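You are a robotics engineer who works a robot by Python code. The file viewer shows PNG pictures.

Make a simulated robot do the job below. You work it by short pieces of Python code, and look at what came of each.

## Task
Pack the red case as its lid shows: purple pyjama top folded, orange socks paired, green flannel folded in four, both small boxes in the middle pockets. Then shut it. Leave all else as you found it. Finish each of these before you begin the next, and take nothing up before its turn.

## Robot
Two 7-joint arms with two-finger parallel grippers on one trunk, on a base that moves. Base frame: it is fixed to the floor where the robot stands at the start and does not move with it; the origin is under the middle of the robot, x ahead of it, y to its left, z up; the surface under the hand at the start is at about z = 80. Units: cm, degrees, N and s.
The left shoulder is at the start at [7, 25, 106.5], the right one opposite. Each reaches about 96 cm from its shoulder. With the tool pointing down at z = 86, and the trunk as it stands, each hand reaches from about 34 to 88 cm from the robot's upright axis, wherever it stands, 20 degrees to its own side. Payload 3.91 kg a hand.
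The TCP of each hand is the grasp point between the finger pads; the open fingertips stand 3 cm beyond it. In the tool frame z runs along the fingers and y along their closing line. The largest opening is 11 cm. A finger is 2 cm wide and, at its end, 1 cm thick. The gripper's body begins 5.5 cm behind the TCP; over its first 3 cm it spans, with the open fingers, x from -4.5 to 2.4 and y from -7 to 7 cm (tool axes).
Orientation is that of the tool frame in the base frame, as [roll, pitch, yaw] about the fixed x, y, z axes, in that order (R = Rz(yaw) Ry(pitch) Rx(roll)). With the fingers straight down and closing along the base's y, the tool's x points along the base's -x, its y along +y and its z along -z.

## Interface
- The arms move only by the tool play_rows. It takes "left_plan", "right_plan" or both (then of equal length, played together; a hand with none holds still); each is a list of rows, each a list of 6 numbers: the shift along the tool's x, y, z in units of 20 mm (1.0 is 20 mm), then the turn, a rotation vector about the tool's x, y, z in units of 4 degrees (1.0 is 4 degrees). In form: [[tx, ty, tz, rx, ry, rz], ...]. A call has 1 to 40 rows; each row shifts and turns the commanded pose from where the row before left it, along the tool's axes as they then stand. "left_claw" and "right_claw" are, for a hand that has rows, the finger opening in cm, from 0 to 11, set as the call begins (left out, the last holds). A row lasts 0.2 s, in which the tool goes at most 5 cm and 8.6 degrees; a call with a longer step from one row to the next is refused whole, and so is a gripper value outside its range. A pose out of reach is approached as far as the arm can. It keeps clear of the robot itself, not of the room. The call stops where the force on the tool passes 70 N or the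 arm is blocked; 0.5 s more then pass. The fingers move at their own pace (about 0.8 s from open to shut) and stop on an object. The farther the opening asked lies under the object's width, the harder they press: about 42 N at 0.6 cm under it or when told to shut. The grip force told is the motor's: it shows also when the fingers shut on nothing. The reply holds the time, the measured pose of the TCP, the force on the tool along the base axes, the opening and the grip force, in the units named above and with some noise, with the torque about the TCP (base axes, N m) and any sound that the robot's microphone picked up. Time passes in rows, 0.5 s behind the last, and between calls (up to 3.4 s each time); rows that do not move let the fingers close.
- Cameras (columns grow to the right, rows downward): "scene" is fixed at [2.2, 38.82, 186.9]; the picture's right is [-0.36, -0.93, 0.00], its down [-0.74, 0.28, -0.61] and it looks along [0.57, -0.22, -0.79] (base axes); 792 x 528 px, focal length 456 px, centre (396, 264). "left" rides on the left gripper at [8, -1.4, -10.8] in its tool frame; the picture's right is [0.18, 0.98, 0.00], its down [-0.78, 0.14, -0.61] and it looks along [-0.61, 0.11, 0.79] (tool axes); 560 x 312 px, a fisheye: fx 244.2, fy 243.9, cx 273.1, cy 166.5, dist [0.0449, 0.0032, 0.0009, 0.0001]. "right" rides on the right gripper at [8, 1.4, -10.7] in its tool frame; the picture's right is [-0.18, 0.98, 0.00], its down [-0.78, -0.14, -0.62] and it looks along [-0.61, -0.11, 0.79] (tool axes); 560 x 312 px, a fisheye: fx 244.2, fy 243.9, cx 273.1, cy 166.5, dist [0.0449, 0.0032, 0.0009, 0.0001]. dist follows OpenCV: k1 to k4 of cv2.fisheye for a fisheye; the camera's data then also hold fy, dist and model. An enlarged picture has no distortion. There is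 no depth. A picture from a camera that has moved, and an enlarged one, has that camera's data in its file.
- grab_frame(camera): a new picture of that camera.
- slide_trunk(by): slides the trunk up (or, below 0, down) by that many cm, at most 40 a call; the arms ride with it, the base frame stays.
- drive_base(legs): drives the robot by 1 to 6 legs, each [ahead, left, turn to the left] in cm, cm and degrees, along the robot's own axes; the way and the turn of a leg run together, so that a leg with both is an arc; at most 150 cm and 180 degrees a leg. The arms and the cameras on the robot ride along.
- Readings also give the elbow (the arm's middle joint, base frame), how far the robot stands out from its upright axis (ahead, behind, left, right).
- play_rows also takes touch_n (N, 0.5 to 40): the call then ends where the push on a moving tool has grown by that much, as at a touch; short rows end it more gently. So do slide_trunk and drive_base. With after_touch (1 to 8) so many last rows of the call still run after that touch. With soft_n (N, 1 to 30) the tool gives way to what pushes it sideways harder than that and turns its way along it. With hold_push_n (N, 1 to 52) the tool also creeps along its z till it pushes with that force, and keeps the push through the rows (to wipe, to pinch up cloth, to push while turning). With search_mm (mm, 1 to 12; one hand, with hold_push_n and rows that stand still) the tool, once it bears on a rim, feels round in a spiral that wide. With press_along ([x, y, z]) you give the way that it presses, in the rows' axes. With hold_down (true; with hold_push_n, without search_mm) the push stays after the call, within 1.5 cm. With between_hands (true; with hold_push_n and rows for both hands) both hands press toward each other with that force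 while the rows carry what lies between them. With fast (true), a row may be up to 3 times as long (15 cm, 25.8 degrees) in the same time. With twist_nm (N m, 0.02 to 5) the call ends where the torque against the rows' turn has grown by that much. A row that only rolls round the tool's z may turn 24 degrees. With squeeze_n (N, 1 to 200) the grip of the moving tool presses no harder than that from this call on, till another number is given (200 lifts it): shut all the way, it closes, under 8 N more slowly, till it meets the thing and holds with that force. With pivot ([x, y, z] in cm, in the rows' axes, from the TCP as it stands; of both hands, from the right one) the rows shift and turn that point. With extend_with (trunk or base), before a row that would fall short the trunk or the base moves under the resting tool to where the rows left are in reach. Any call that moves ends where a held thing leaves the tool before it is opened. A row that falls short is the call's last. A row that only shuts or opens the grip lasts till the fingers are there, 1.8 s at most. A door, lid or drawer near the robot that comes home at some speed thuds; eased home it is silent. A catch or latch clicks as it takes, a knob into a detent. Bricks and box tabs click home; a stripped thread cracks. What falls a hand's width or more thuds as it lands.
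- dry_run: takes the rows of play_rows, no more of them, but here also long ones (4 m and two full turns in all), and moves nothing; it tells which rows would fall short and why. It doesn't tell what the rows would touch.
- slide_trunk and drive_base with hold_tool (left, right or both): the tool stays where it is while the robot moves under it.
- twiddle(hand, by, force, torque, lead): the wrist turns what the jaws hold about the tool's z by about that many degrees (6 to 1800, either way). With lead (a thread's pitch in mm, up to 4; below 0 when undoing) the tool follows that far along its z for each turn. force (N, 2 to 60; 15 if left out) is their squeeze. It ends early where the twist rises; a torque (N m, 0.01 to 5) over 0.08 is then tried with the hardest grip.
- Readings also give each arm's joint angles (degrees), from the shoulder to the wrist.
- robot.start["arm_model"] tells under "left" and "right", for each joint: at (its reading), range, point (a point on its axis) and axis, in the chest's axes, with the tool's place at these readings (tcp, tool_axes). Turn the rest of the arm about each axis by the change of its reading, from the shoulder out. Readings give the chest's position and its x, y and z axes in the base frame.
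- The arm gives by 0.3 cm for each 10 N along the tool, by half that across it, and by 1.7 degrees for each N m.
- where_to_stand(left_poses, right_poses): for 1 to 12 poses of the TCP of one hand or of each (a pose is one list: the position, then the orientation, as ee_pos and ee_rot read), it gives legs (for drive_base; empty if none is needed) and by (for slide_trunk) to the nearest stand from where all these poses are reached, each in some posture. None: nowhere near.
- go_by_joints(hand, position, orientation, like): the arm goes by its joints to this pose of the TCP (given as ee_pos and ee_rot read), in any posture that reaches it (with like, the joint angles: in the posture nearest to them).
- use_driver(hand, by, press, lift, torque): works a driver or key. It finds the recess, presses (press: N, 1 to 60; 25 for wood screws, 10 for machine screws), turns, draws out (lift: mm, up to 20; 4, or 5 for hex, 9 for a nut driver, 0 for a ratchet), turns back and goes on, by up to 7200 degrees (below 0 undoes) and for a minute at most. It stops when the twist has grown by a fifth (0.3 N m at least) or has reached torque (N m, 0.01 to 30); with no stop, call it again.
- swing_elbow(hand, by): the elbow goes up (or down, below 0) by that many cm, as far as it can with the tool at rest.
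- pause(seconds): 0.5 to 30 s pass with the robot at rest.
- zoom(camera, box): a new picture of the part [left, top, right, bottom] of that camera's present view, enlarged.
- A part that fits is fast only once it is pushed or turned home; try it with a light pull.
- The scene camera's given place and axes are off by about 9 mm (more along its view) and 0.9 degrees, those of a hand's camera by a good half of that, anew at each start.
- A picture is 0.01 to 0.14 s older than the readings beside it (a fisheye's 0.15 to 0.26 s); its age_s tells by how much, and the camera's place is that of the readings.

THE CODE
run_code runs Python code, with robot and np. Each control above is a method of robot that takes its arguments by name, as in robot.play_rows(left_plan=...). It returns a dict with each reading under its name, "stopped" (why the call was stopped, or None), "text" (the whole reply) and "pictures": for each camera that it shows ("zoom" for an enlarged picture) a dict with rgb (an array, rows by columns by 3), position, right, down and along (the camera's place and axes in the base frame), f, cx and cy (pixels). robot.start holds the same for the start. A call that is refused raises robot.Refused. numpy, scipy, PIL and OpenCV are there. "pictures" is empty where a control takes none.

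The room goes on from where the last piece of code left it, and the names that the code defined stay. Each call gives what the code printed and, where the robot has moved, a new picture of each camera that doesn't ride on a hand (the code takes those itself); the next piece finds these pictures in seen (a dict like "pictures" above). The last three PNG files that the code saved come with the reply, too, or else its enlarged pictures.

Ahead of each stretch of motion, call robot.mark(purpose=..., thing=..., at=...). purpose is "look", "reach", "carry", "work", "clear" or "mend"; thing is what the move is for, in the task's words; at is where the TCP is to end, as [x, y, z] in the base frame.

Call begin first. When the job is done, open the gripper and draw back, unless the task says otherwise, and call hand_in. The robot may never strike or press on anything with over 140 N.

Request:
begin()

```text
The code runs in /workdir/runs/start0.
clock: 0.0
left_ee_pos: [45.76, 40.79, 95.23]
left_ee_rot: [179.8, -0.1, -179.9]
left_wrist_force: [0.0, 0.0, 0.0]
left_torque: [0.0, 0.0, 0.0]
left_opening: 11.0
left_grasp_force: 0.1
left_joint angles: [101.8, 78.0, -90.3, 119.5, 97.6, -98.6, 42.1]
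left_elbow: [16.99, 63.7, 108.61]
right_ee_pos: [47.91, -40.18, 92.78]
right_ee_rot: [179.7, 0.3, 180.0]
right_wrist_force: [0.0, 0.0, 0.0]
right_torque: [0.0, 0.0, 0.0]
right_opening: 11.0
right_grasp_force: 0.0
right_joint angles: [68.6, 73.3, -56.4, 117.1, -89.5, 103.7, -138.0]
right_elbow: [19.6, -62.79, 102.78]
trunk travel left (down, up): [-50.0, 44.0]
robot x, y, heading: [0.23, 0.09, -0.1]
stands out: [53.0, 29.0, 71.0, 71.0]
chest position: [0.3, -0.01, 106.5]
chest axes: [[1.0, 0.0, -0.0027], [0.0, 1.0, -0.0001], [0.0027, 0.0001, 1.0]]
at 0 s; pictures: scene
```

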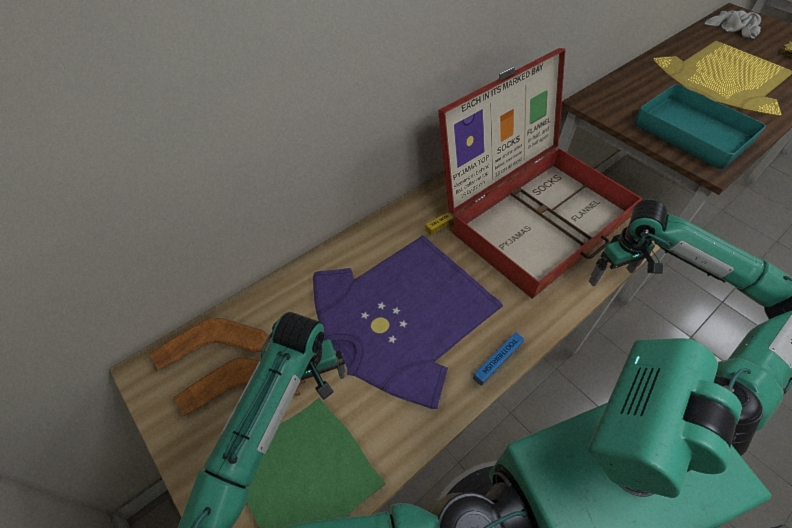

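```python
from PIL import Image
import cv2
def save(p,name): Image.fromarray(p['rgb']).save(name)
print(robot.start.keys())
print(robot.start['arm_model'])
r=robot.zoom(camera='scene',box=[430,40,590,210]); save(r['pictures']['zoom'],'lid.png'); print(r['pictures']['zoom']['rgb'].shape, {k:v for k,v in r['pictures']['zoom'].items() if k!='rgb'})
r=robot.zoom(camera='scene',box=[420,140,660,310]); save(r['pictures']['zoom'],'case.png')
r=robot.zoom(camera='scene',box=[290,210,550,420]); save(r['pictures']['zoom'],'top.png')
```

```text
dict_keys(['stopped', 'text', 'clock', 'left_ee_pos', 'left_ee_rot', 'left_wrist_force', 'left_torque', 'left_opening', 'left_grasp_force', 'left_joint angles', 'left_elbow', 'right_ee_pos', 'right_ee_rot', 'right_wrist_force', 'right_torque', 'right_opening', 'right_grasp_force', 'right_joint angles', 'right_elbow', 'trunk travel left (down, up)', 'robot x, y, heading', 'stands out', 'chest position', 'chest axes', 'pictures', 'arm_model'])
{'left': {'at': [101.8, 78.04, -90.31, 119.5, 97.58, -98.64, 42.08], 'range': [[-66.0, 170.0], [-23.0, 147.0], [-147.0, 147.0], [2.0, 144.0], [-164.0, 164.0], [-115.0, 115.0], [-172.0, 172.0]], 'point': [[6.71, 17.43, 0.05], [6.71, 24.99, 0.05], [9.14, 36.73, 0.57], [16.73, 63.71, 2.17], [26.72, 57.37, 4.22], [45.19, 40.72, 8.01], [45.21, 40.73, 2.51]], 'axis': [[0.0, -1.0, -0.0001], [-0.2072, -0.0001, 0.9783], [-0.2027, -0.9783, -0.043], [0.202, 0.0012, -0.9794], [-0.7342, 0.662, -0.1506], [-0.6692, -0.7431, -0.0043], [-0.0031, -0.0029, 1.0]], 'slides': [False, False, False, False, False, False, False], 'tcp': [45.25, 40.77, -10.99], 'tool_axes': [[-1.0, -0.0013, -0.0031], [-0.0014, 1.0, 0.0029], [0.0031, 0.0029, -1.0]]}, 'right': {'at': [68.59, 73.33, -56.44, 117.11, -89.54, 103.72, -137.99], 'range':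 [[-66.0, 170.0], [-23.0, 147.0], [-147.0, 147.0], [2.0, 144.0], [-164.0, 164.0], [-115.0, 115.0], [-172.0, 172.0]], 'point': [[6.71, -17.45, 0.05], [6.71, -25.01, 0.05], [9.92, -36.5, -1.2], [19.29, -62.85, -3.66], [29.14, -56.65, -0.7], [47.22, -40.31, 5.55], [47.28, -40.28, 0.06]], 'axis': [[0.0, -1.0, -0.0001], [-0.3625, 0.0, -0.932], [0.2673, -0.958, -0.104], [-0.1915, -0.1586, 0.9686], [0.7188, 0.6493, 0.2485], [-0.6698, 0.7426, -0.0027], [0.0104, 0.0058, -0.9999]], 'slides': [False, False, False, False, False, False, False], 'tcp': [47.42, -40.2, -13.44], 'tool_axes': [[-0.9999, -0.0007, -0.0104], [-0.0008, 1.0, 0.0058], [0.0104, 0.0058, -0.9999]]}}
(528, 792, 3) {'position': array([  2.2 ,  38.82, 186.9 ]), 'right': array([-0.3579, -0.9337,  0.    ]), 'down': array([-0.7415,  0.2842, -0.6078]), 'along': array([ 0.5676, -0.2176, -0.7941]), 'f': 1417.5, 'cx': 41.9, 'cy': 695.7, 'age_s': 0.033}
at 0 s; pictures: lid.png, case.png, top.png
```

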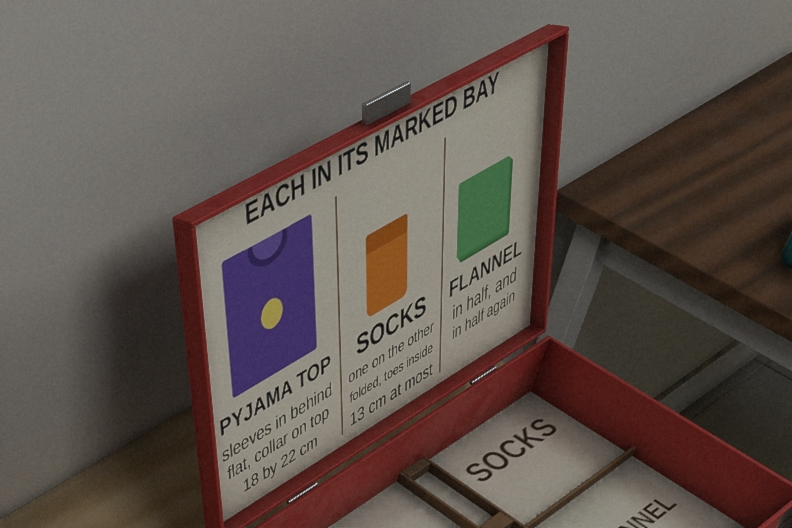

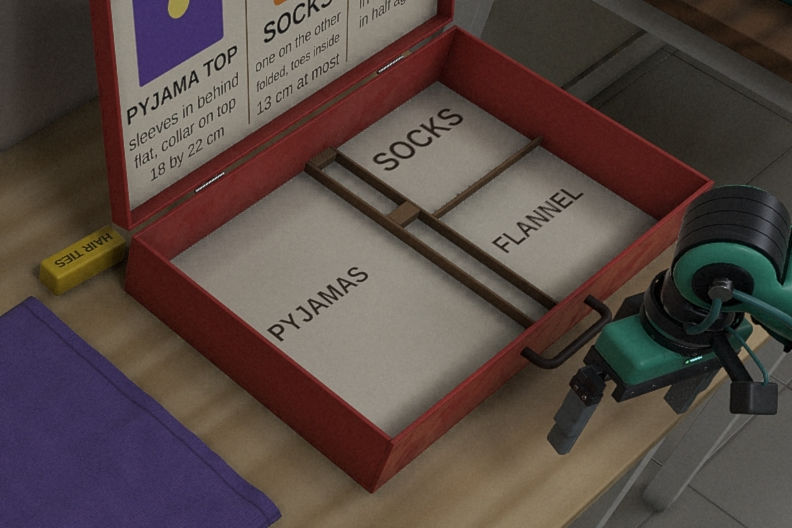

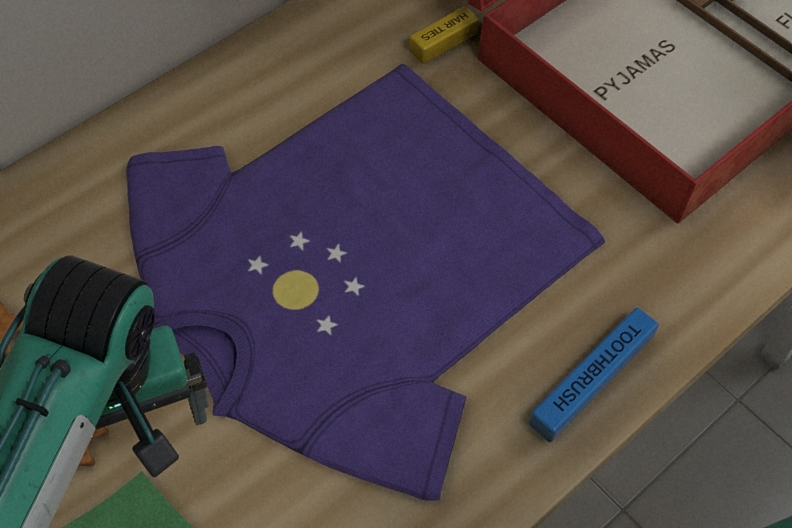

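```python
def ray(p,u,v):
    if p.get('model') and 'fish' in str(p.get('model')):
        K=np.array([[p['f'],0,p['cx']],[0,p.get('fy',p['f']),p['cy']],[0,0,1.]])
        xy=cv2.fisheye.undistortPoints(np.array([[[u,v]]],float),K,np.array(p['dist'],float))[0,0]
    else: xy=np.array([(u-p['cx'])/p['f'],(v-p['cy'])/p['f']])
    return np.array(p['right'])*xy[0]+np.array(p['down'])*xy[1]+np.array(p['along'])
def onz(p,u,v,z=80):
    d=ray(p,u,v); o=np.array(p['position']); return o+d*(z-o[2])/d[2]
def proj(p,P):
    P=np.asarray(P,float); d=P-np.array(p['position'])
    x=d@np.array(p['right']); y=d@np.array(p['down']); z=d@np.array(p['along'])
    if p.get('model') and 'fish' in str(p.get('model')):
        r=np.hypot(x,y); th=np.arctan2(r,z); k=p['dist']
        td=th*(1+k[0]*th**2+k[1]*th**4+k[2]*th**6+k[3]*th**8); s=td/np.maximum(r,1e-9)
        return np.stack([p['f']*x*s+p['cx'],p.get('fy',p['f'])*y*s+p['cy']],-1)
    return np.stack([p['f']*x/z+p['cx'],p['f']*y/z+p['cy']],-1)
def ortho(p,x0,x1,y0,y1,z=80,s=10,name=None,grid=5,gain=1.5):
    # up = +x, left = +y
    xs=x1-np.arange(int((x1-x0)*s))/s; ys=y1-np.arange(int((y1-y0)*s))/s
    X,Y=np.meshgrid(xs,ys,indexing='ij')
    uv=proj(p,np.stack([X,Y,np.full_like(X,z)],-1)).astype(np.float32)
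    im=cv2.remap(p['rgb'],uv[...,0],uv[...,1],cv2.INTER_CUBIC)
    im=np.clip(im.astype(float)*gain,0,255).astype(np.uint8)
    raw=im.copy()
    if grid:
        ov=im.copy()
        for x in np.arange(np.ceil(x0/grid)*grid,x1,grid):
            r=int(round((x1-x)*s)); cv2.line(ov,(0,r),(im.shape[1],r),(255,255,255),1)
        for y in np.arange(np.ceil(y0/grid)*grid,y1,grid):
            c=int(round((y1-y)*s)); cv2.line(ov,(c,0),(c,im.shape[0]),(255,255,255),1)
        im=cv2.addWeighted(im,.78,ov,.22,0)
        for x in np.arange(np.ceil(x0/grid)*grid,x1,grid):
            r=int(round((x1-x)*s)); cv2.putText(im,'%g'%x,(2,r-2),0,.4,(255,255,0),1)
        for y in np.arange(np.ceil(y0/grid)*grid,y1,grid):
            c=int(round((y1-y)*s)); cv2.putText(im,'%g'%y,(c+2,12),0,.4,(0,255,255),1)
    if name: Image.fromarray(im).save(name)
    return raw
S0=robot.grab_frame(camera='scene')['pictures']['scene']
ortho(S0,15,100,-60,95,80,8,'map.png')
L=robot.grab_frame(camera='left')['pictures']['left']; R=robot.grab_frame(camera='right')['pictures']['right']
print({k:v for k,v in L.items() if k!='rgb'})
Image.fromarray(np.vstack([L['rgb'],R['rgb']])).resize((1120,1248),Image.BICUBIC).save('hands.png')
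r=robot.zoom(camera='scene',box=[120,290,420,528]); save(r['pictures']['zoom'],'socks.png')
```

```text
{'position': array([ 37.76,  39.34, 105.97]), 'right': array([-0.1788,  0.9838,  0.0031]), 'down': array([0.7772, 0.1394, 0.6135]), 'along': array([ 0.6032,  0.1121, -0.7897]), 'f': 244.2, 'cx': 273.1, 'cy': 166.5, 'fy': 243.9, 'dist': array([0.0449, 0.0032, 0.0009, 0.0001]), 'model': 'fisheye', 'age_s': 0.196}
at 0 s; pictures: map.png, hands.png, socks.png
```

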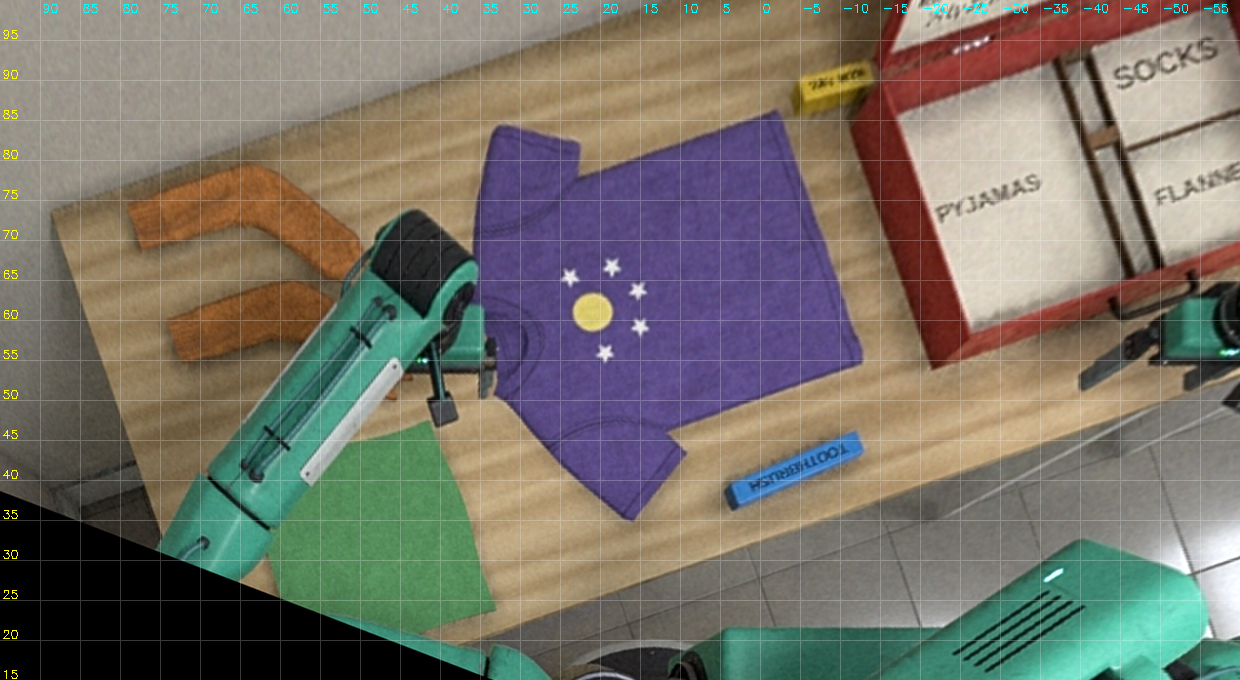

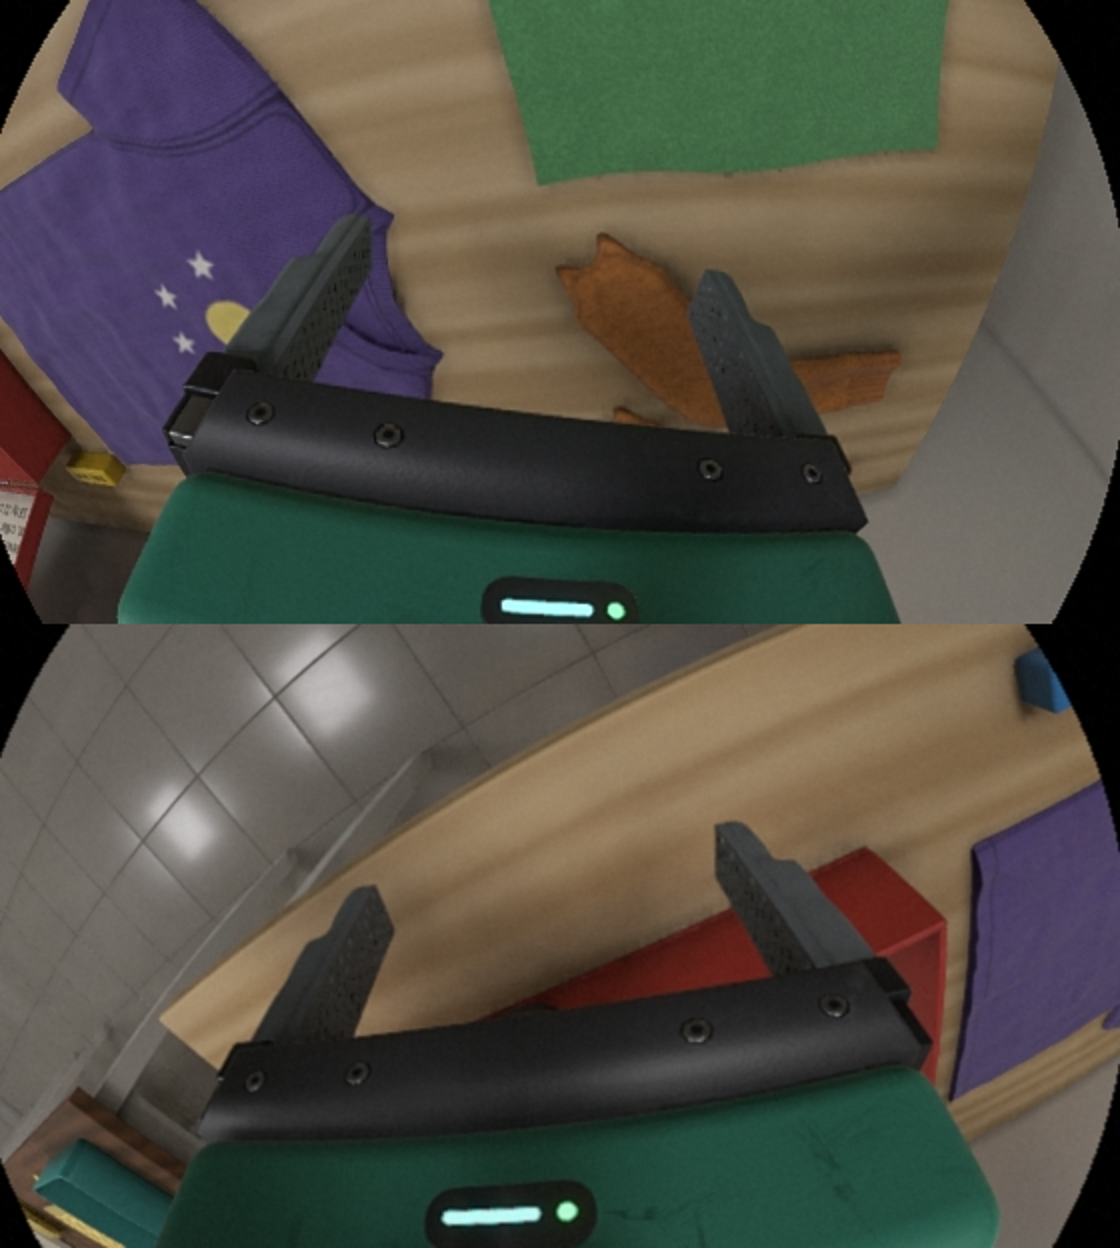

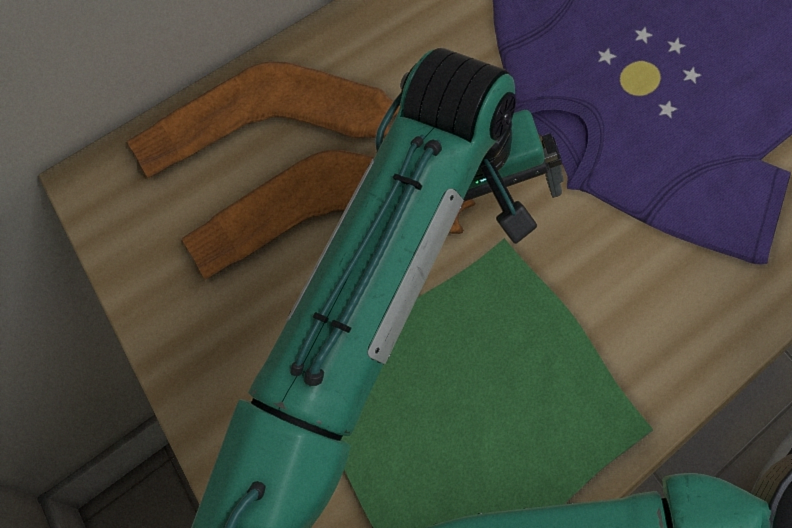

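```python
import time; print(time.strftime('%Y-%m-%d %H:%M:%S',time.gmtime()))
a=ortho(L,15,100,-30,85,80,8,'mapL.png',gain=1.1)
a=ortho(R,15,100,-80,20,80,8,'mapR.png',gain=1.1)
z1=robot.zoom(camera='right',box=[440,70,560,250])['pictures']['zoom']
z2=robot.zoom(camera='left',box=[120,80,260,220])['pictures']['zoom']
z3=robot.zoom(camera='left',box=[260,90,400,220])['pictures']['zoom']
z4=robot.zoom(camera='scene',box=[300,290,420,400])['pictures']['zoom']
print(z1['rgb'].shape,z4['rgb'].shape)
Image.fromarray(np.vstack([np.hstack([z1['rgb'],z2['rgb']]),np.hstack([z3['rgb'],cv2.resize(z4['rgb'],(560,312))])])).save('z.png')
```

```text
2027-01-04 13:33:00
(560, 560, 3) (528, 792, 3)
Traceback (most recent call last):
  File "code3", line 10, in <module>
    Image.fromarray(np.vstack([np.hstack([z1['rgb'],z2['rgb']]),np.hstack([z3['rgb'],cv2.resize(z4['rgb'],(560,312))])])).save('z.png')
                                                                ~~~~~~~~~^^^^^^^^^^^^^^^^^^^^^^^^^^^^^^^^^^^^^^^^^^^^^
ValueError: all the input array dimensions except for the concatenation axis must match exactly, but along dimension 0, the array at index 0 has size 560 and the array at index 1 has size 312
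at 0 s; pictures: mapL.png, mapR.png
```

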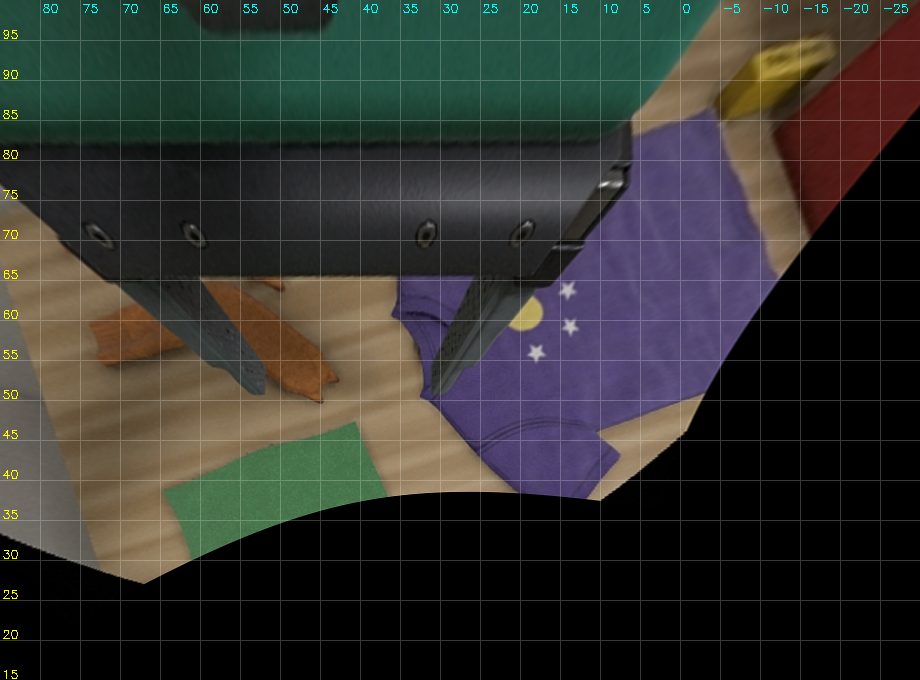

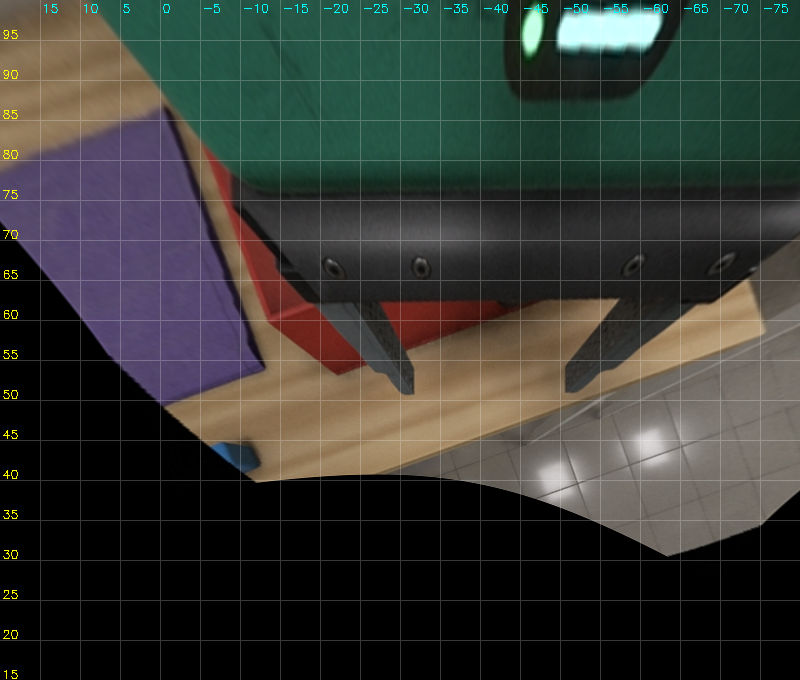

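```python
def tile(ps,name,cols=2,size=None,gain=1.0):
    ims=[p['rgb'] if isinstance(p,dict) else p for p in ps]
    h=max(i.shape[0] for i in ims); w=max(i.shape[1] for i in ims)
    rows=(len(ims)+cols-1)//cols
    out=np.zeros((rows*h,cols*w,3),np.uint8)
    for k,i in enumerate(ims): out[(k//cols)*h:(k//cols)*h+i.shape[0],(k%cols)*w:(k%cols)*w+i.shape[1]]=i
    Image.fromarray(np.clip(out*gain,0,255).astype(np.uint8)).save(name)
tile([z1,z2,z3,z4],'z.png',gain=1.3)
for z in (z1,z2,z3,z4): print({k:v for k,v in z.items() if k!='rgb'})
```

```text
{'position': array([ 39.84, -38.86, 103.38]), 'right': array([0.1779, 0.984 , 0.0059]), 'down': array([ 0.7728, -0.1435,  0.6181]), 'along': array([ 0.6091, -0.1055, -0.786 ]), 'f': 130.6, 'cx': 279.8, 'cy': 279.8, 'age_s': 0.166}
{'position': array([ 37.76,  39.34, 105.97]), 'right': array([-0.1788,  0.9838,  0.0031]), 'down': array([0.7772, 0.1394, 0.6135]), 'along': array([ 0.6032,  0.1121, -0.7897]), 'f': 817.0, 'cx': 603.7, 'cy': 347.8, 'age_s': 0.196}
{'position': array([ 37.76,  39.34, 105.97]), 'right': array([-0.1788,  0.9838,  0.0031]), 'down': array([0.7772, 0.1394, 0.6135]), 'along': array([ 0.6032,  0.1121, -0.7897]), 'f': 878.7, 'cx': 48.2, 'cy': 328.0, 'age_s': 0.196}
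{'position': array([  2.2 ,  38.82, 186.9 ]), 'right': array([-0.3579, -0.9337,  0.    ]), 'down': array([-0.7415,  0.2842, -0.6078]), 'along': array([ 0.5676, -0.2176, -0.7941]), 'f': 2190.7, 'cx': 568.8, 'cy': -124.8, 'age_s': 0.033}
at 0 s; pictures: z.png
```

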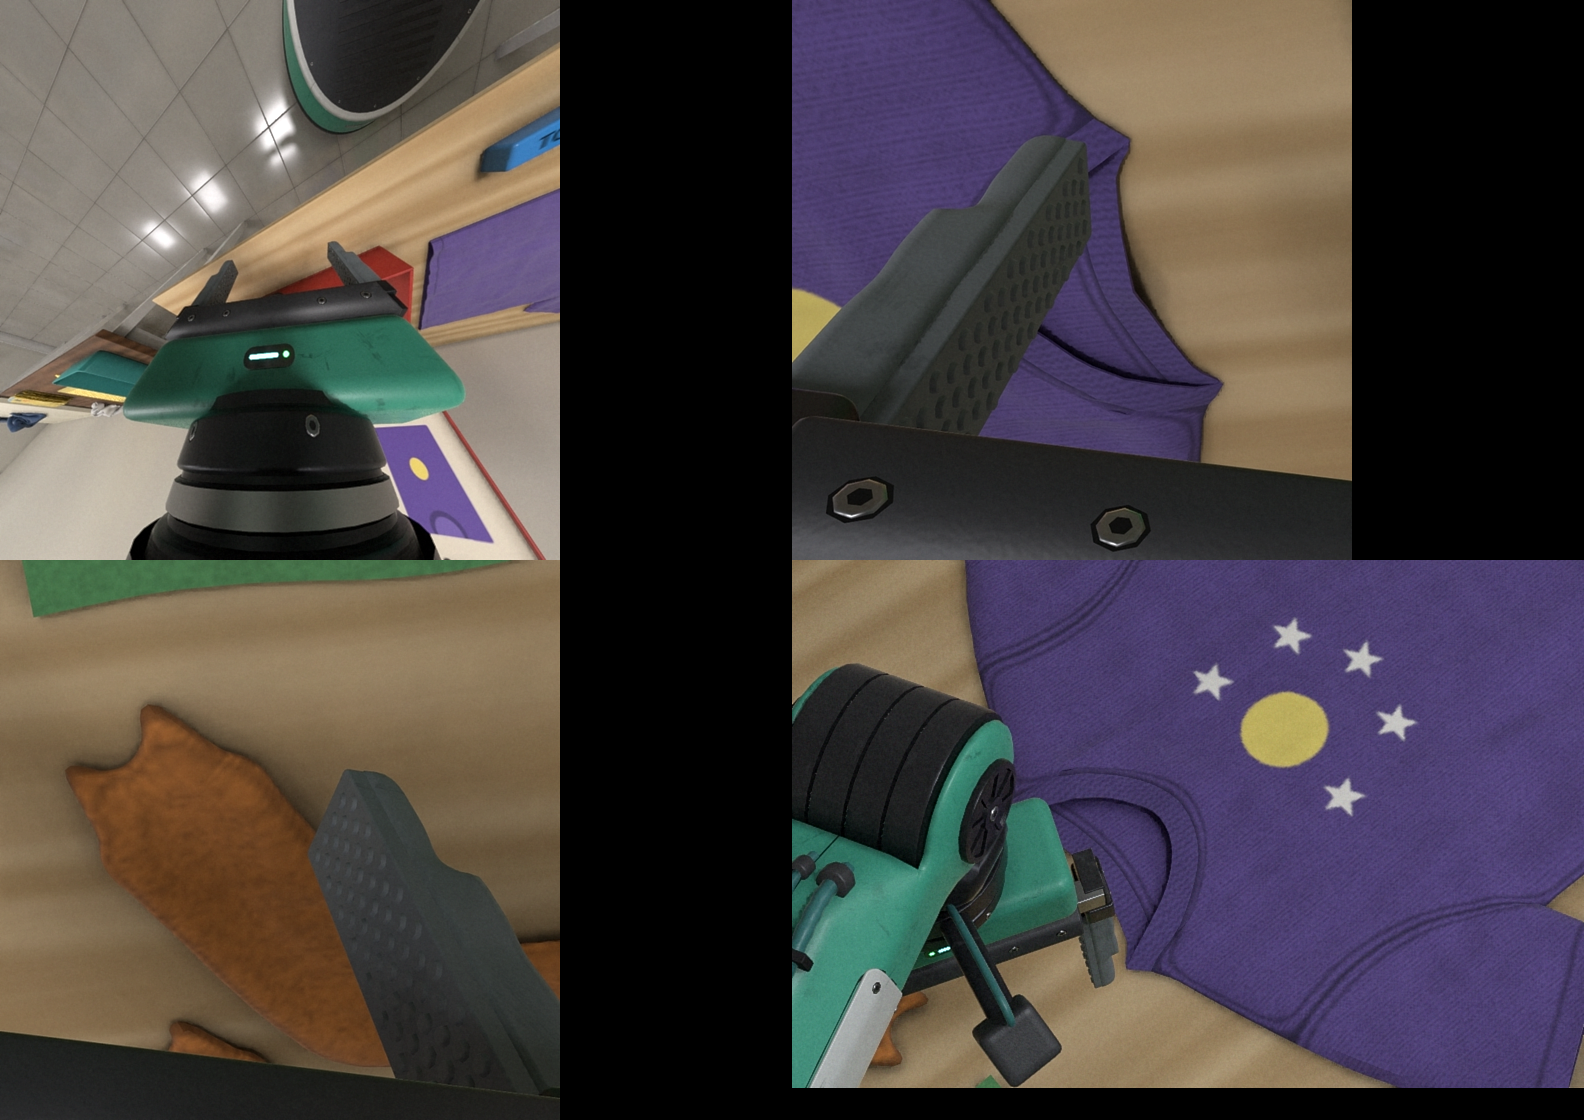

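```python
TH=np.radians(18.6)
EA=np.array([np.cos(TH),np.sin(TH),0]); EB=np.array([-np.sin(TH),np.cos(TH),0]); EZ=np.array([0,0,1.])
def W(a,b,z): return a*EA+b*EB+z*EZ
def T(P): P=np.asarray(P,float); return np.stack([P@EA,P@EB,P[...,2]],-1)
zl=robot.zoom(camera='left',box=[0,0,280,280])['pictures']['zoom']
zl2=robot.zoom(camera='left',box=[250,0,490,240])['pictures']['zoom']
zr=robot.zoom(camera='right',box=[400,80,520,240])['pictures']['zoom']
zr2=robot.zoom(camera='right',box=[60,120,200,240])['pictures']['zoom']
tile([zl,zl2,zr,zr2],'z.png',gain=1.2)
za=robot.zoom(camera='scene',box=[300,210,560,420])['pictures']['zoom']
zb=robot.zoom(camera='scene',box=[120,290,420,528])['pictures']['zoom']
tile([za,zb],'z2.png',gain=1.4)
```

```text
at 0 s; pictures: z.png, z2.png
```

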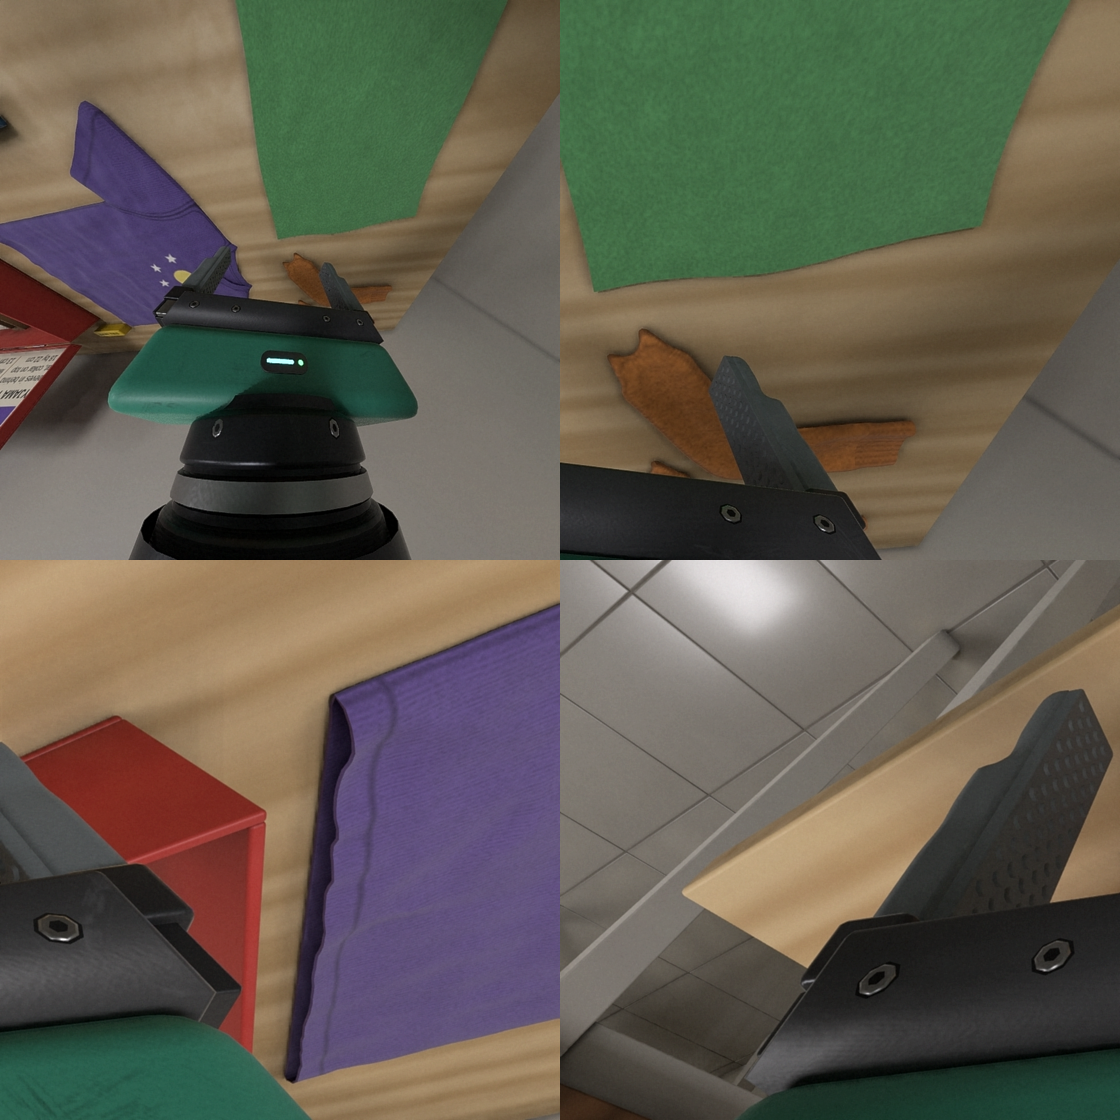

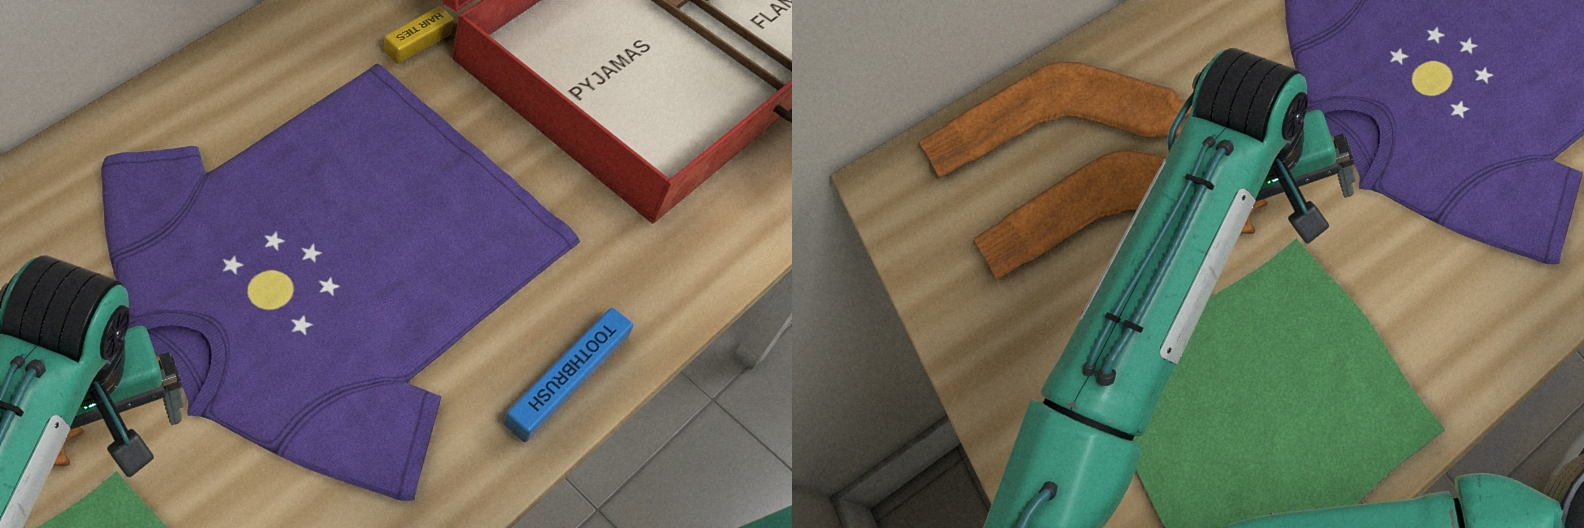

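```python
from scipy.optimize import least_squares
from scipy.spatial.transform import Rotation as Rot
def adj(p,c):
    q=dict(p); Rm=Rot.from_rotvec(np.radians(c[3:6])).as_matrix()
    q['position']=np.array(p['position'])+c[:3]
    for k in ('right','down','along'): q[k]=Rm@np.array(p[k])
    return q
obs=[(('L',zl2,(34,291)),(zb,(505,239)),0.1,.1),(('L',zl2,(84,329)),(zb,(462,232)),.5,.3),(('L',zl2,(49,356)),(zb,(475,202)),.5,.3),
(('L',z2,(338,142)),(z4,(336,408)),.5,.3),(('L',zl,(85,101)),(za,(414,499)),.5,.3),(('L',zl,(72,177)),(za,(440,396)),.5,.3),(('L',zl,(103,200)),(za,(411,382)),.5,.3),
(('L',zl,(171,259)),(za,(301,325)),.7,.3),(('L',zl,(156,269)),(za,(329,286)),.7,.3),(('L',zl,(165,284)),(za,(311,253)),.7,.3),
(('R',zr,(332,136)),(za,(579,240)),.5,.3),(('R',zr,(290,520)),(za,(377,65)),.4,.3),(('R',zr,(117,157)),(za,(655,222)),0,.05),(('R',zr,(266,252)),(za,(668,182)),8,3),
(('L',zl2,(355,423)),(zb,(206,279)),.5,.3),(('L',zl2,(336,464)),(zb,(182,240)),.5,.3),(('L',zl2,(356,546)),(zb,(39,176)),0,.05)]
def res(x):
    cs,cl,cr,zt=x[:6],x[6:12],x[12:18],x[18]; P=x[19:].reshape(-1,3); r=[]
    for (h,s,dz,sz),p in zip(obs,P):
        r+=list((proj(adj(h[1],cl if h[0]=='L' else cr),p)-h[2])/1.5); r+=list((proj(adj(s[0],cs),p)-s[1])/1.5); r.append((p[2]-zt-dz)/sz)
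    r+=list(cs[:3]/.6)+list(cs[3:]/.55)+list(cl[:3]/.4)+list(cl[3:]/.35)+list(cr[:3]/.4)+list(cr[3:]/.35)+[(zt-80)/.6]
    return np.array(r)
x0=np.r_[np.zeros(18),80,np.concatenate([onz(s[0],*s[1],80+dz) for h,s,dz,sz in obs])]
sol=least_squares(res,x0); np.set_printoptions(precision=2,suppress=True,linewidth=160)
print(sol.x[:19],np.sqrt(np.mean(sol.fun**2))); print(T(sol.x[19:].reshape(-1,3)))
CS=sol.x[:6].copy()
def sc(p): return adj(p,CS)
def tmap(p,a0,a1,b0,b1,z=80.3,s=10,name=None,grid=5,gain=1.5):
    q=dict(p); M=np.array([EA,EB,EZ])
    for k in ('position','right','down','along'): q[k]=M@np.array(p[k])
    return ortho(q,a0,a1,b0,b1,z,s,name,grid,gain)
tmap(sc(S0),25,100,-85,65,80.3,9,'map.png')
for n,uv in dict(hemN=(579,240),hemF=(377,65),pitF=(206,175),pitN=(411,382),slF1=(104,156),slF2=(198,146),slN1=(414,499),slN2=(440,396),shN=(273,452),shF=(113,263),neckN=(191,415),circ=(270,289)).items():
    print(n,T(onz(sc(za),*uv,80.5)))
```

```text
[-0.07 -0.01 -0.09 -0.13  0.02 -0.15 -0.25  0.02 -0.02  0.29 -0.13 -0.12  0.28 -0.01  0.02 -0.02  0.17 -0.11 80.09] 0.4450998014993023
[[ 57.72  23.71  80.19]
 [ 61.1   26.98  80.57]
 [ 63.07  24.04  80.55]
 [ 57.96  15.22  80.52]
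 [ 37.66   3.83  80.55]
 [ 43.49  -5.16  80.79]
 [ 46.65  -4.04  80.42]
 [ 58.35   0.5   80.87]
 [ 60.11  -4.71  80.79]
 [ 64.47  -5.85  80.76]
 [ 47.15 -29.86  80.06]
 [ 80.04 -29.29  80.73]
 [ 43.61 -38.02  80.1 ]
 [ 43.81 -37.73  87.7 ]
 [ 73.82  50.52  80.95]
 [ 79.44  50.74  80.89]
 [ 97.45  59.95  80.08]]
hemN [ 47.18 -29.57  80.5 ]
hemF [ 80.11 -29.41  80.5 ]
pitF [80.16 -3.41 80.5 ]
pitN [46.56 -4.04 80.5 ]
slF1 [89.81  4.03 80.5 ]
slF2 [84.07 -5.16 80.5 ]
slN1 [37.63  3.83 80.5 ]
slN2 [43.61 -5.23 80.5 ]
shN [49.68 11.17 80.5 ]
shF [77.19 11.22 80.5 ]
neckN [57.79 15.01 80.5 ]
circ [63.92  0.21 80.5 ]
at 0 s; pictures: map.png
```

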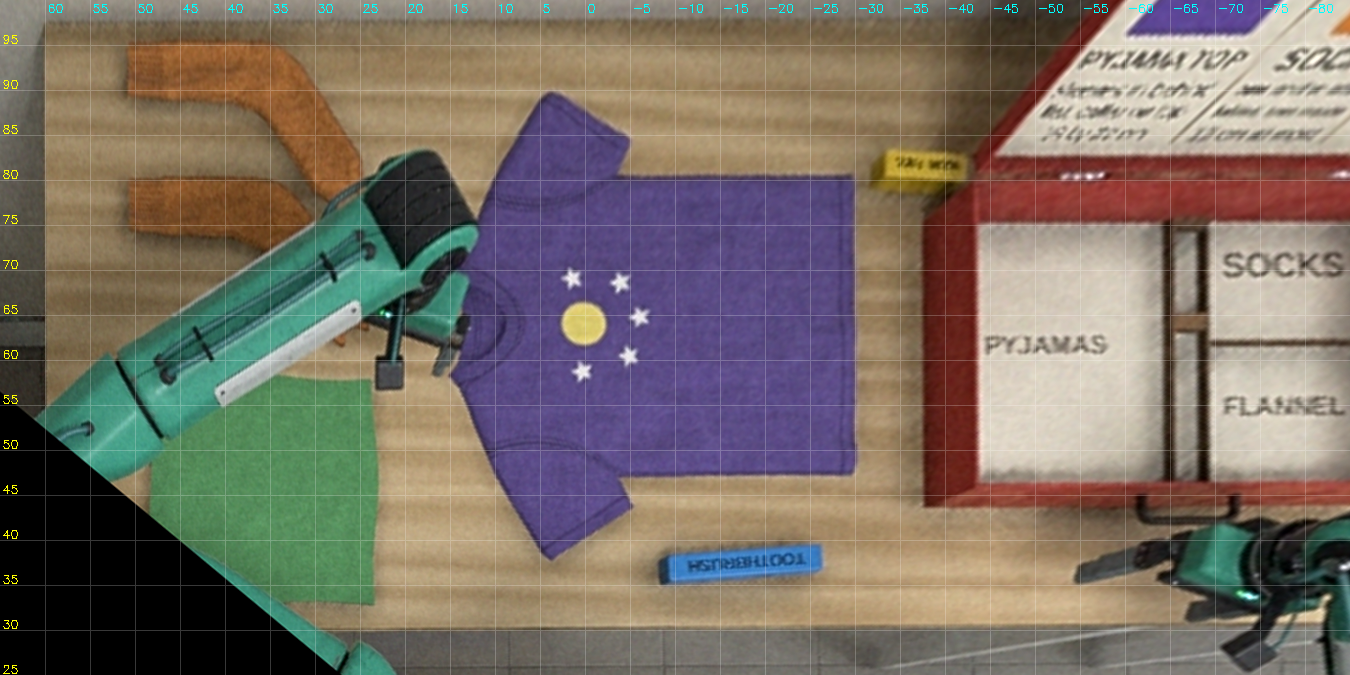

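```python
ST=dict(robot.start)
def upd(r):
    for k,v in r.items():
        if k not in('pictures','text'): ST[k]=v
    return r
def pose(h): return np.array(ST[h+'_ee_pos'],float),Rot.from_euler('xyz',ST[h+'_ee_rot'],degrees=True).as_matrix()
def rv(ax,deg): return Rot.from_rotvec(np.radians(deg)*np.asarray(ax,float)).as_matrix()
def RD(phi=0,la=0,lb=0):
    # fingers down, yaw phi in table axes; wrist leans by la toward +a, lb toward +b
    R0=np.stack([-EA,EB,-EZ],1)
    return rv(EB,la)@rv(EA,-lb)@rv(EZ,phi)@R0
def tip(a,b,h,R):  # pose with the fingertip middle h above the table
    return (W(a,b,ZT+h)-3*R[:,2],R)
ZT=80.1
def eul(R): return list(Rot.from_matrix(R).as_euler('xyz',degrees=True))
def p6(P): return [float(v) for v in list(P[0])+eul(P[1])]
def rows_from(P0,poses):
    out=[];p,R=P0
    for q,Q in poses:
        out.append([float(v) for v in np.r_[R.T@(q-p)/2,np.degrees(Rot.from_matrix(R.T@Q).as_rotvec())/4]]); p,R=q,Q
    return out
from scipy.interpolate import PchipInterpolator
def spline(ways,v=3.0,w=7.0,n=None,ease=True):
    # ways: dict hand -> list of poses (first = start). common timing, smooth path
    K=len(next(iter(ways.values())))
    d=np.zeros(K-1)
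    for ps in ways.values():
        for i in range(K-1):
            d[i]=max(d[i],np.linalg.norm(ps[i+1][0]-ps[i][0])/v,np.degrees(Rot.from_matrix(ps[i][1].T@ps[i+1][1]).magnitude())/w,1e-3)
    t=np.r_[0,np.cumsum(d)]
    if n is None: n=int(np.ceil(t[-1]*(1.08)+(1.5 if ease else 0)))
    while True:
        wgt=np.ones(n)
        if ease and n>=5: wgt[[0,-1]]=.4; wgt[[1,-2]]=.8
        s=np.cumsum(wgt)/wgt.sum()*t[-1]; s[-1]=t[-1]; out={}; ok=True
        for h,ps in ways.items():
            pos=PchipInterpolator(t,np.array([p[0] for p in ps]))(s); Rs=[]
            for si in s:
                i=min(np.searchsorted(t,si,side='right')-1,K-2); f=(si-t[i])/d[i]
                Rs.append(ps[i][1]@Rot.from_rotvec(f*Rot.from_matrix(ps[i][1].T@ps[i+1][1]).as_rotvec()).as_matrix())
            out[h]=list(zip(pos,Rs)); rr=np.array(rows_from(ps[0],out[h]))
            if np.linalg.norm(rr[:,:3],axis=1).max()>2.45 or np.linalg.norm(rr[:,3:],axis=1).max()>2.12: ok=False
        if ok: return out
        n+=1
def tp(h):
    p,R=pose(h); t=T(p+3*R[:,2]); t[2]-=ZT; return t
def show(r=None):
    if r is not None and r.get('stopped'): print('STOPPED',r['stopped'])
    if r is not None:
        for l in r['text'].split('\n'):
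            if any(w in l.lower() for w in('sound','heard','short','thud','click')): print('  >',l)
    for h in('left','right'):
        print(h,'tip(a,b,h)',tp(h),'F',T(ST[h+'_wrist_force']),'open',ST[h+'_opening'],'grip',ST[h+'_grasp_force'],'q',np.round(ST[h+'_joint angles']))
def plan(left=None,right=None,v=3.0,w=7.0,n=None,ease=True,still=0):
    ways={}
    if left is not None: ways['left']=[pose('left')]+list(left)
    if right is not None: ways['right']=[pose('right')]+list(right)
    o=spline(ways,v,w,n,ease)
    return {h+'_plan':rows_from(ways[h][0],o[h])+[[0.]*6]*still for h in o}
def go(left=None,right=None,v=3.0,w=7.0,n=None,ease=True,still=0,dry=False,**kw):
    pl=plan(left,right,v,w,n,ease,still); N=len(next(iter(pl.values())))
    if dry:
        print('rows',N); print(robot.dry_run(**{k:x[:40] for k,x in pl.items()})['text']); return
    for i in range(0,N,40):
        r=upd(robot.play_rows(**{k:x[i:i+40] for k,x in pl.items()},**kw))
        if r.get('stopped'): break
    show(r); return r
def mark(purpose,thing,P): robot.mark(purpose=purpose,thing=thing,at=[float(x) for x in (P[0] if isinstance(P,tuple) else P)])
def cam(c): 
    p=robot.grab_frame(camera=c)['pictures'][c]; return p
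def zoom(c,box): return robot.zoom(camera=c,box=[int(b) for b in box])['pictures']['zoom']
def szoom(a0,a1,b0,b1,z0=80,z1=84):
    uv=np.array([proj(sc(S0),W(a,b,z)) for a in(a0,a1) for b in(b0,b1) for z in(z0,z1)])
    lo=np.clip(uv.min(0),0,[791,527]);hi=np.clip(uv.max(0),0,[792,528])
    return sc(zoom('scene',[lo[0],lo[1],hi[0],hi[1]]))
AM=robot.start['arm_model']
def fk(h,q):
    m=AM[h]; R=np.eye(3); t=np.zeros(3); pts=[]
    for i in range(7):
        pts.append(R@np.array(m['point'][i])+t)
        Ri=rv(np.array(m['axis'][i])/np.linalg.norm(m['axis'][i]),q[i]-m['at'][i]); pi=np.array(m['point'][i])
        t=R@(pi-Ri@pi)+t; R=R@Ri
    return R@np.array(m['tcp'])+t,R@np.array(m['tool_axes']).T,np.array(pts)
def ik(h,P,base,q0):
    # base=(a,b,heading in table axes, chest z)
    Rb=rv(EZ,18.6+base[2]); p=Rb.T@(P[0]-W(base[0],base[1],base[3])); R=Rb.T@P[1]; rg=np.array(AM[h]['range'])
    def f(q):
        a,b,_=fk(h,q); return np.r_[a-p,np.degrees(Rot.from_matrix(b.T@R).as_rotvec())*.5,(q-q0)*.002]
    s=least_squares(f,np.clip(q0,rg[:,0]+3,rg[:,1]-3),bounds=(rg[:,0]+2,rg[:,1]-2))
    return s.x,np.linalg.norm(s.fun[:6])
def chain(h,Ps,base,q0=None):
    q=np.array(ST[h+'_joint angles'] if q0 is None else q0,float)
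    for P in Ps:
        q,e=ik(h,P,base,q); print(h,T(P[0]),np.round(q),'err %.2f'%e)
    return q
base=(3,-8,0,118.5)
chain('left',[tip(54.6,12,0,RD()),tip(62,12,20,RD()),tip(44,12,38,RD()),tip(72,12,1,RD()),tip(38,3,0,RD())],base)
chain('right',[tip(54.6,-28,0,RD()),tip(62,-28,20,RD()),tip(44,-28,38,RD()),tip(72,-28,1,RD()),tip(46,-28,0,RD())],base)
zc=szoom(40,85,-88,-30,80,122); save(zc,'case.png')
zu=zoom('right',[0,0,560,312]); save(zu,'u.png')
```

```text
left [54.6 12.  83.1] [ 76.  45. -99. 109.  75. -76.  66.] err 0.00
left [ 62.   12.  103.1] [ 92.  42. -88. 100.  93. -93.  58.] err 0.00
left [ 44.   12.  121.1] [ 112.   50.  -78.  122.  118. -106.   78.] err 0.00
left [72.  12.  84.1] [  81.   30. -100.   73.   87.  -75.   44.] err 0.00
left [38.   3.  83.1] [  71.   37. -102.  131.   63.  -83.   97.] err 0.00
right [ 54.6 -28.   83.1] [  55.   44.  -71.  109. -115.   92. -119.] err 0.00
right [ 62.  -28.  103.1] [  74.   38.  -63.  100. -100.  109. -123.] err 0.00
right [ 44.  -28.  121.1] [101.  47. -65. 122. -64. 113. -98.] err 0.00
right [ 72.  -28.   84.1] [  76.   30.  -89.   73. -100.   80. -137.] err 0.00
right [ 46.  -28.   83.1] [  68.   51.  -93.  123. -113.   81. -105.] err 0.00
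at 0 s; pictures: case.png, u.png
```

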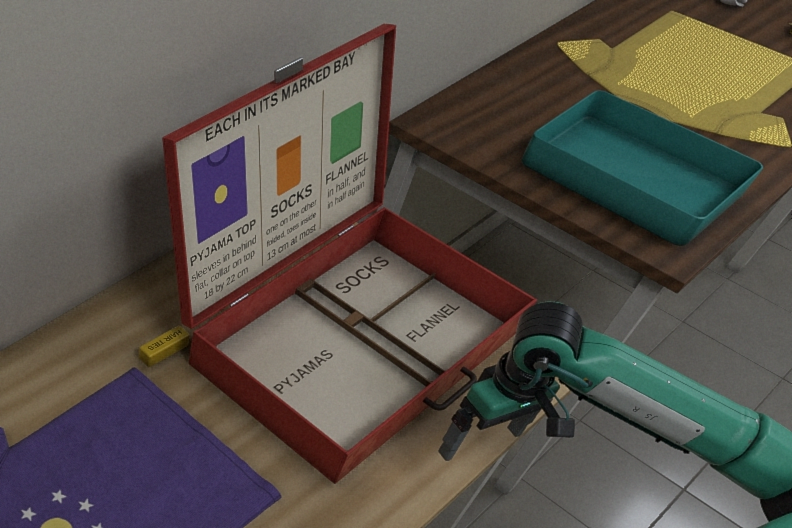

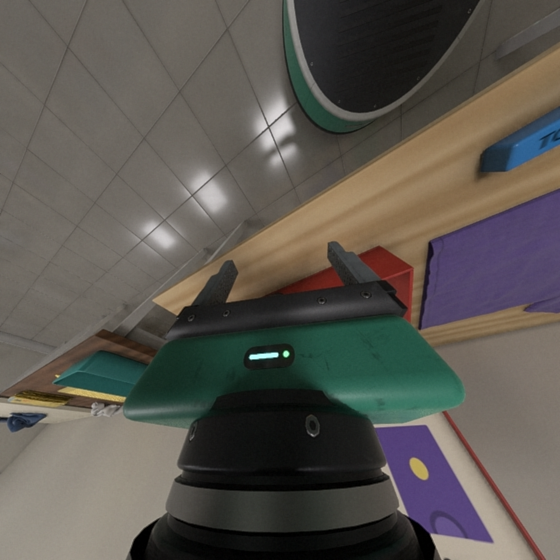

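```python
def onb(p,u,v,b):
    d=ray(p,u,v); o=np.array(p['position']); return o+d*(b-o@EB)/(d@EB)
def ona(p,u,v,a):
    d=ray(p,u,v); o=np.array(p['position']); return o+d*(a-o@EA)/(d@EA)
for uv in [(164,137),(176,141),(191,331),(182,322),(194,337),(190,361),(346,452),(335,482)]: print(uv,T(onb(zc,*uv,-38)))
for uv in [(537,299),(385,206)]: print(uv,T(onz(zc,*uv,87.7)))
def drive_to(a,b,head=0,**kw):
    x,y,hd=ST['robot x, y, heading']; d=W(a,b,0)-np.array([x,y,0]); d=rv(EZ,-hd)@d
    return upd(robot.drive_base(legs=[[float(d[0]),float(d[1]),float(18.6+head-hd)]],**kw))
mark('reach','purple pyjama top',tip(54.6,12,8,RD()))
r=upd(robot.slide_trunk(by=12)); show(r)
r=drive_to(3,-8); show(r); print(r['text'])
L=cam('left');R=cam('right'); tile([L,R],'hands.png')
```

```text
(164, 137) [ 86.1  -38.   118.05]
(176, 141) [ 83.75 -38.   118.64]
(191, 331) [ 76.13 -38.    86.99]
(182, 322) [ 78.3  -38.    87.36]
(194, 337) [ 75.31 -38.    86.23]
(190, 361) [ 75.38 -38.    80.25]
(346, 452) [ 44.02 -38.    87.69]
(335, 482) [ 43.73 -38.    80.1 ]
(537, 299) [ 43.92 -87.45  87.7 ]
(385, 206) [ 75.64 -87.5   87.7 ]
left tip(a,b,h) [56.45 24.08 24.07] F [0.  0.  0.1] open 11.0 grip 0.1 q [101.  78. -90. 120.  98. -99.  42.]
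right tip(a,b,h) [ 32.65 -53.44  21.56] F [-0.19  0.06 -0.2 ] open 11.0 grip 0.1 q [  68.   73.  -56.  117.  -90.  104. -138.]
left tip(a,b,h) [49.67 33.43 24.11] F [-0.19  0.06  0.2 ] open 11.0 grip 0.0 q [101.  78. -90. 120.  98. -99.  42.]
right tip(a,b,h) [ 51.88 -47.58  21.65] F [-0.35  0.22  0.1 ] open 11.0 grip 0.1 q [  68.   73.  -56.  117.  -90.  104. -138.]
clock: 4.2
left_ee_pos: [36.43, 47.52, 107.21]
left_ee_rot: [179.8, -0.2, -161.3]
left_wrist_force: [-0.2, 0.0, 0.2]
left_torque: [0.0, -0.01, 0.0]
left_opening: 11.0
left_grasp_force: 0.0
left_joint angles: [101.4, 78.1, -90.0, 119.6, 97.5, -98.7, 42.1]
left_elbow: [1.89, 60.1, 120.6]
right_ee_pos: [64.34, -28.57, 104.75]
right_ee_rot: [179.7, 0.2, -161.3]
right_wrist_force: [-0.4, 0.1, 0.1]
right_torque: [0.0, -0.06, 0.01]
right_opening: 11.0
right_grasp_force: 0.1
right_joint angles: [68.2, 73.3, -56.1, 117.1, -89.6, 103.8, -138.1]
right_elbow: [44.7, -59.01, 114.83]
trunk travel left (down, up): [-62.1, 31.9]
robot x, y, heading: [5.91, -5.79, 18.7]
stands out: [53.0, 29.0, 71.0, 71.0]
chest position: [6.38, -5.6, 118.56]
chest axes: [[0.9477, 0.3191, -0.0025], [-0.3191, 0.9477, -0.0001], [0.0024, 0.0009, 1.0]]
at 4 s; pictures: scene, hands.png
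```

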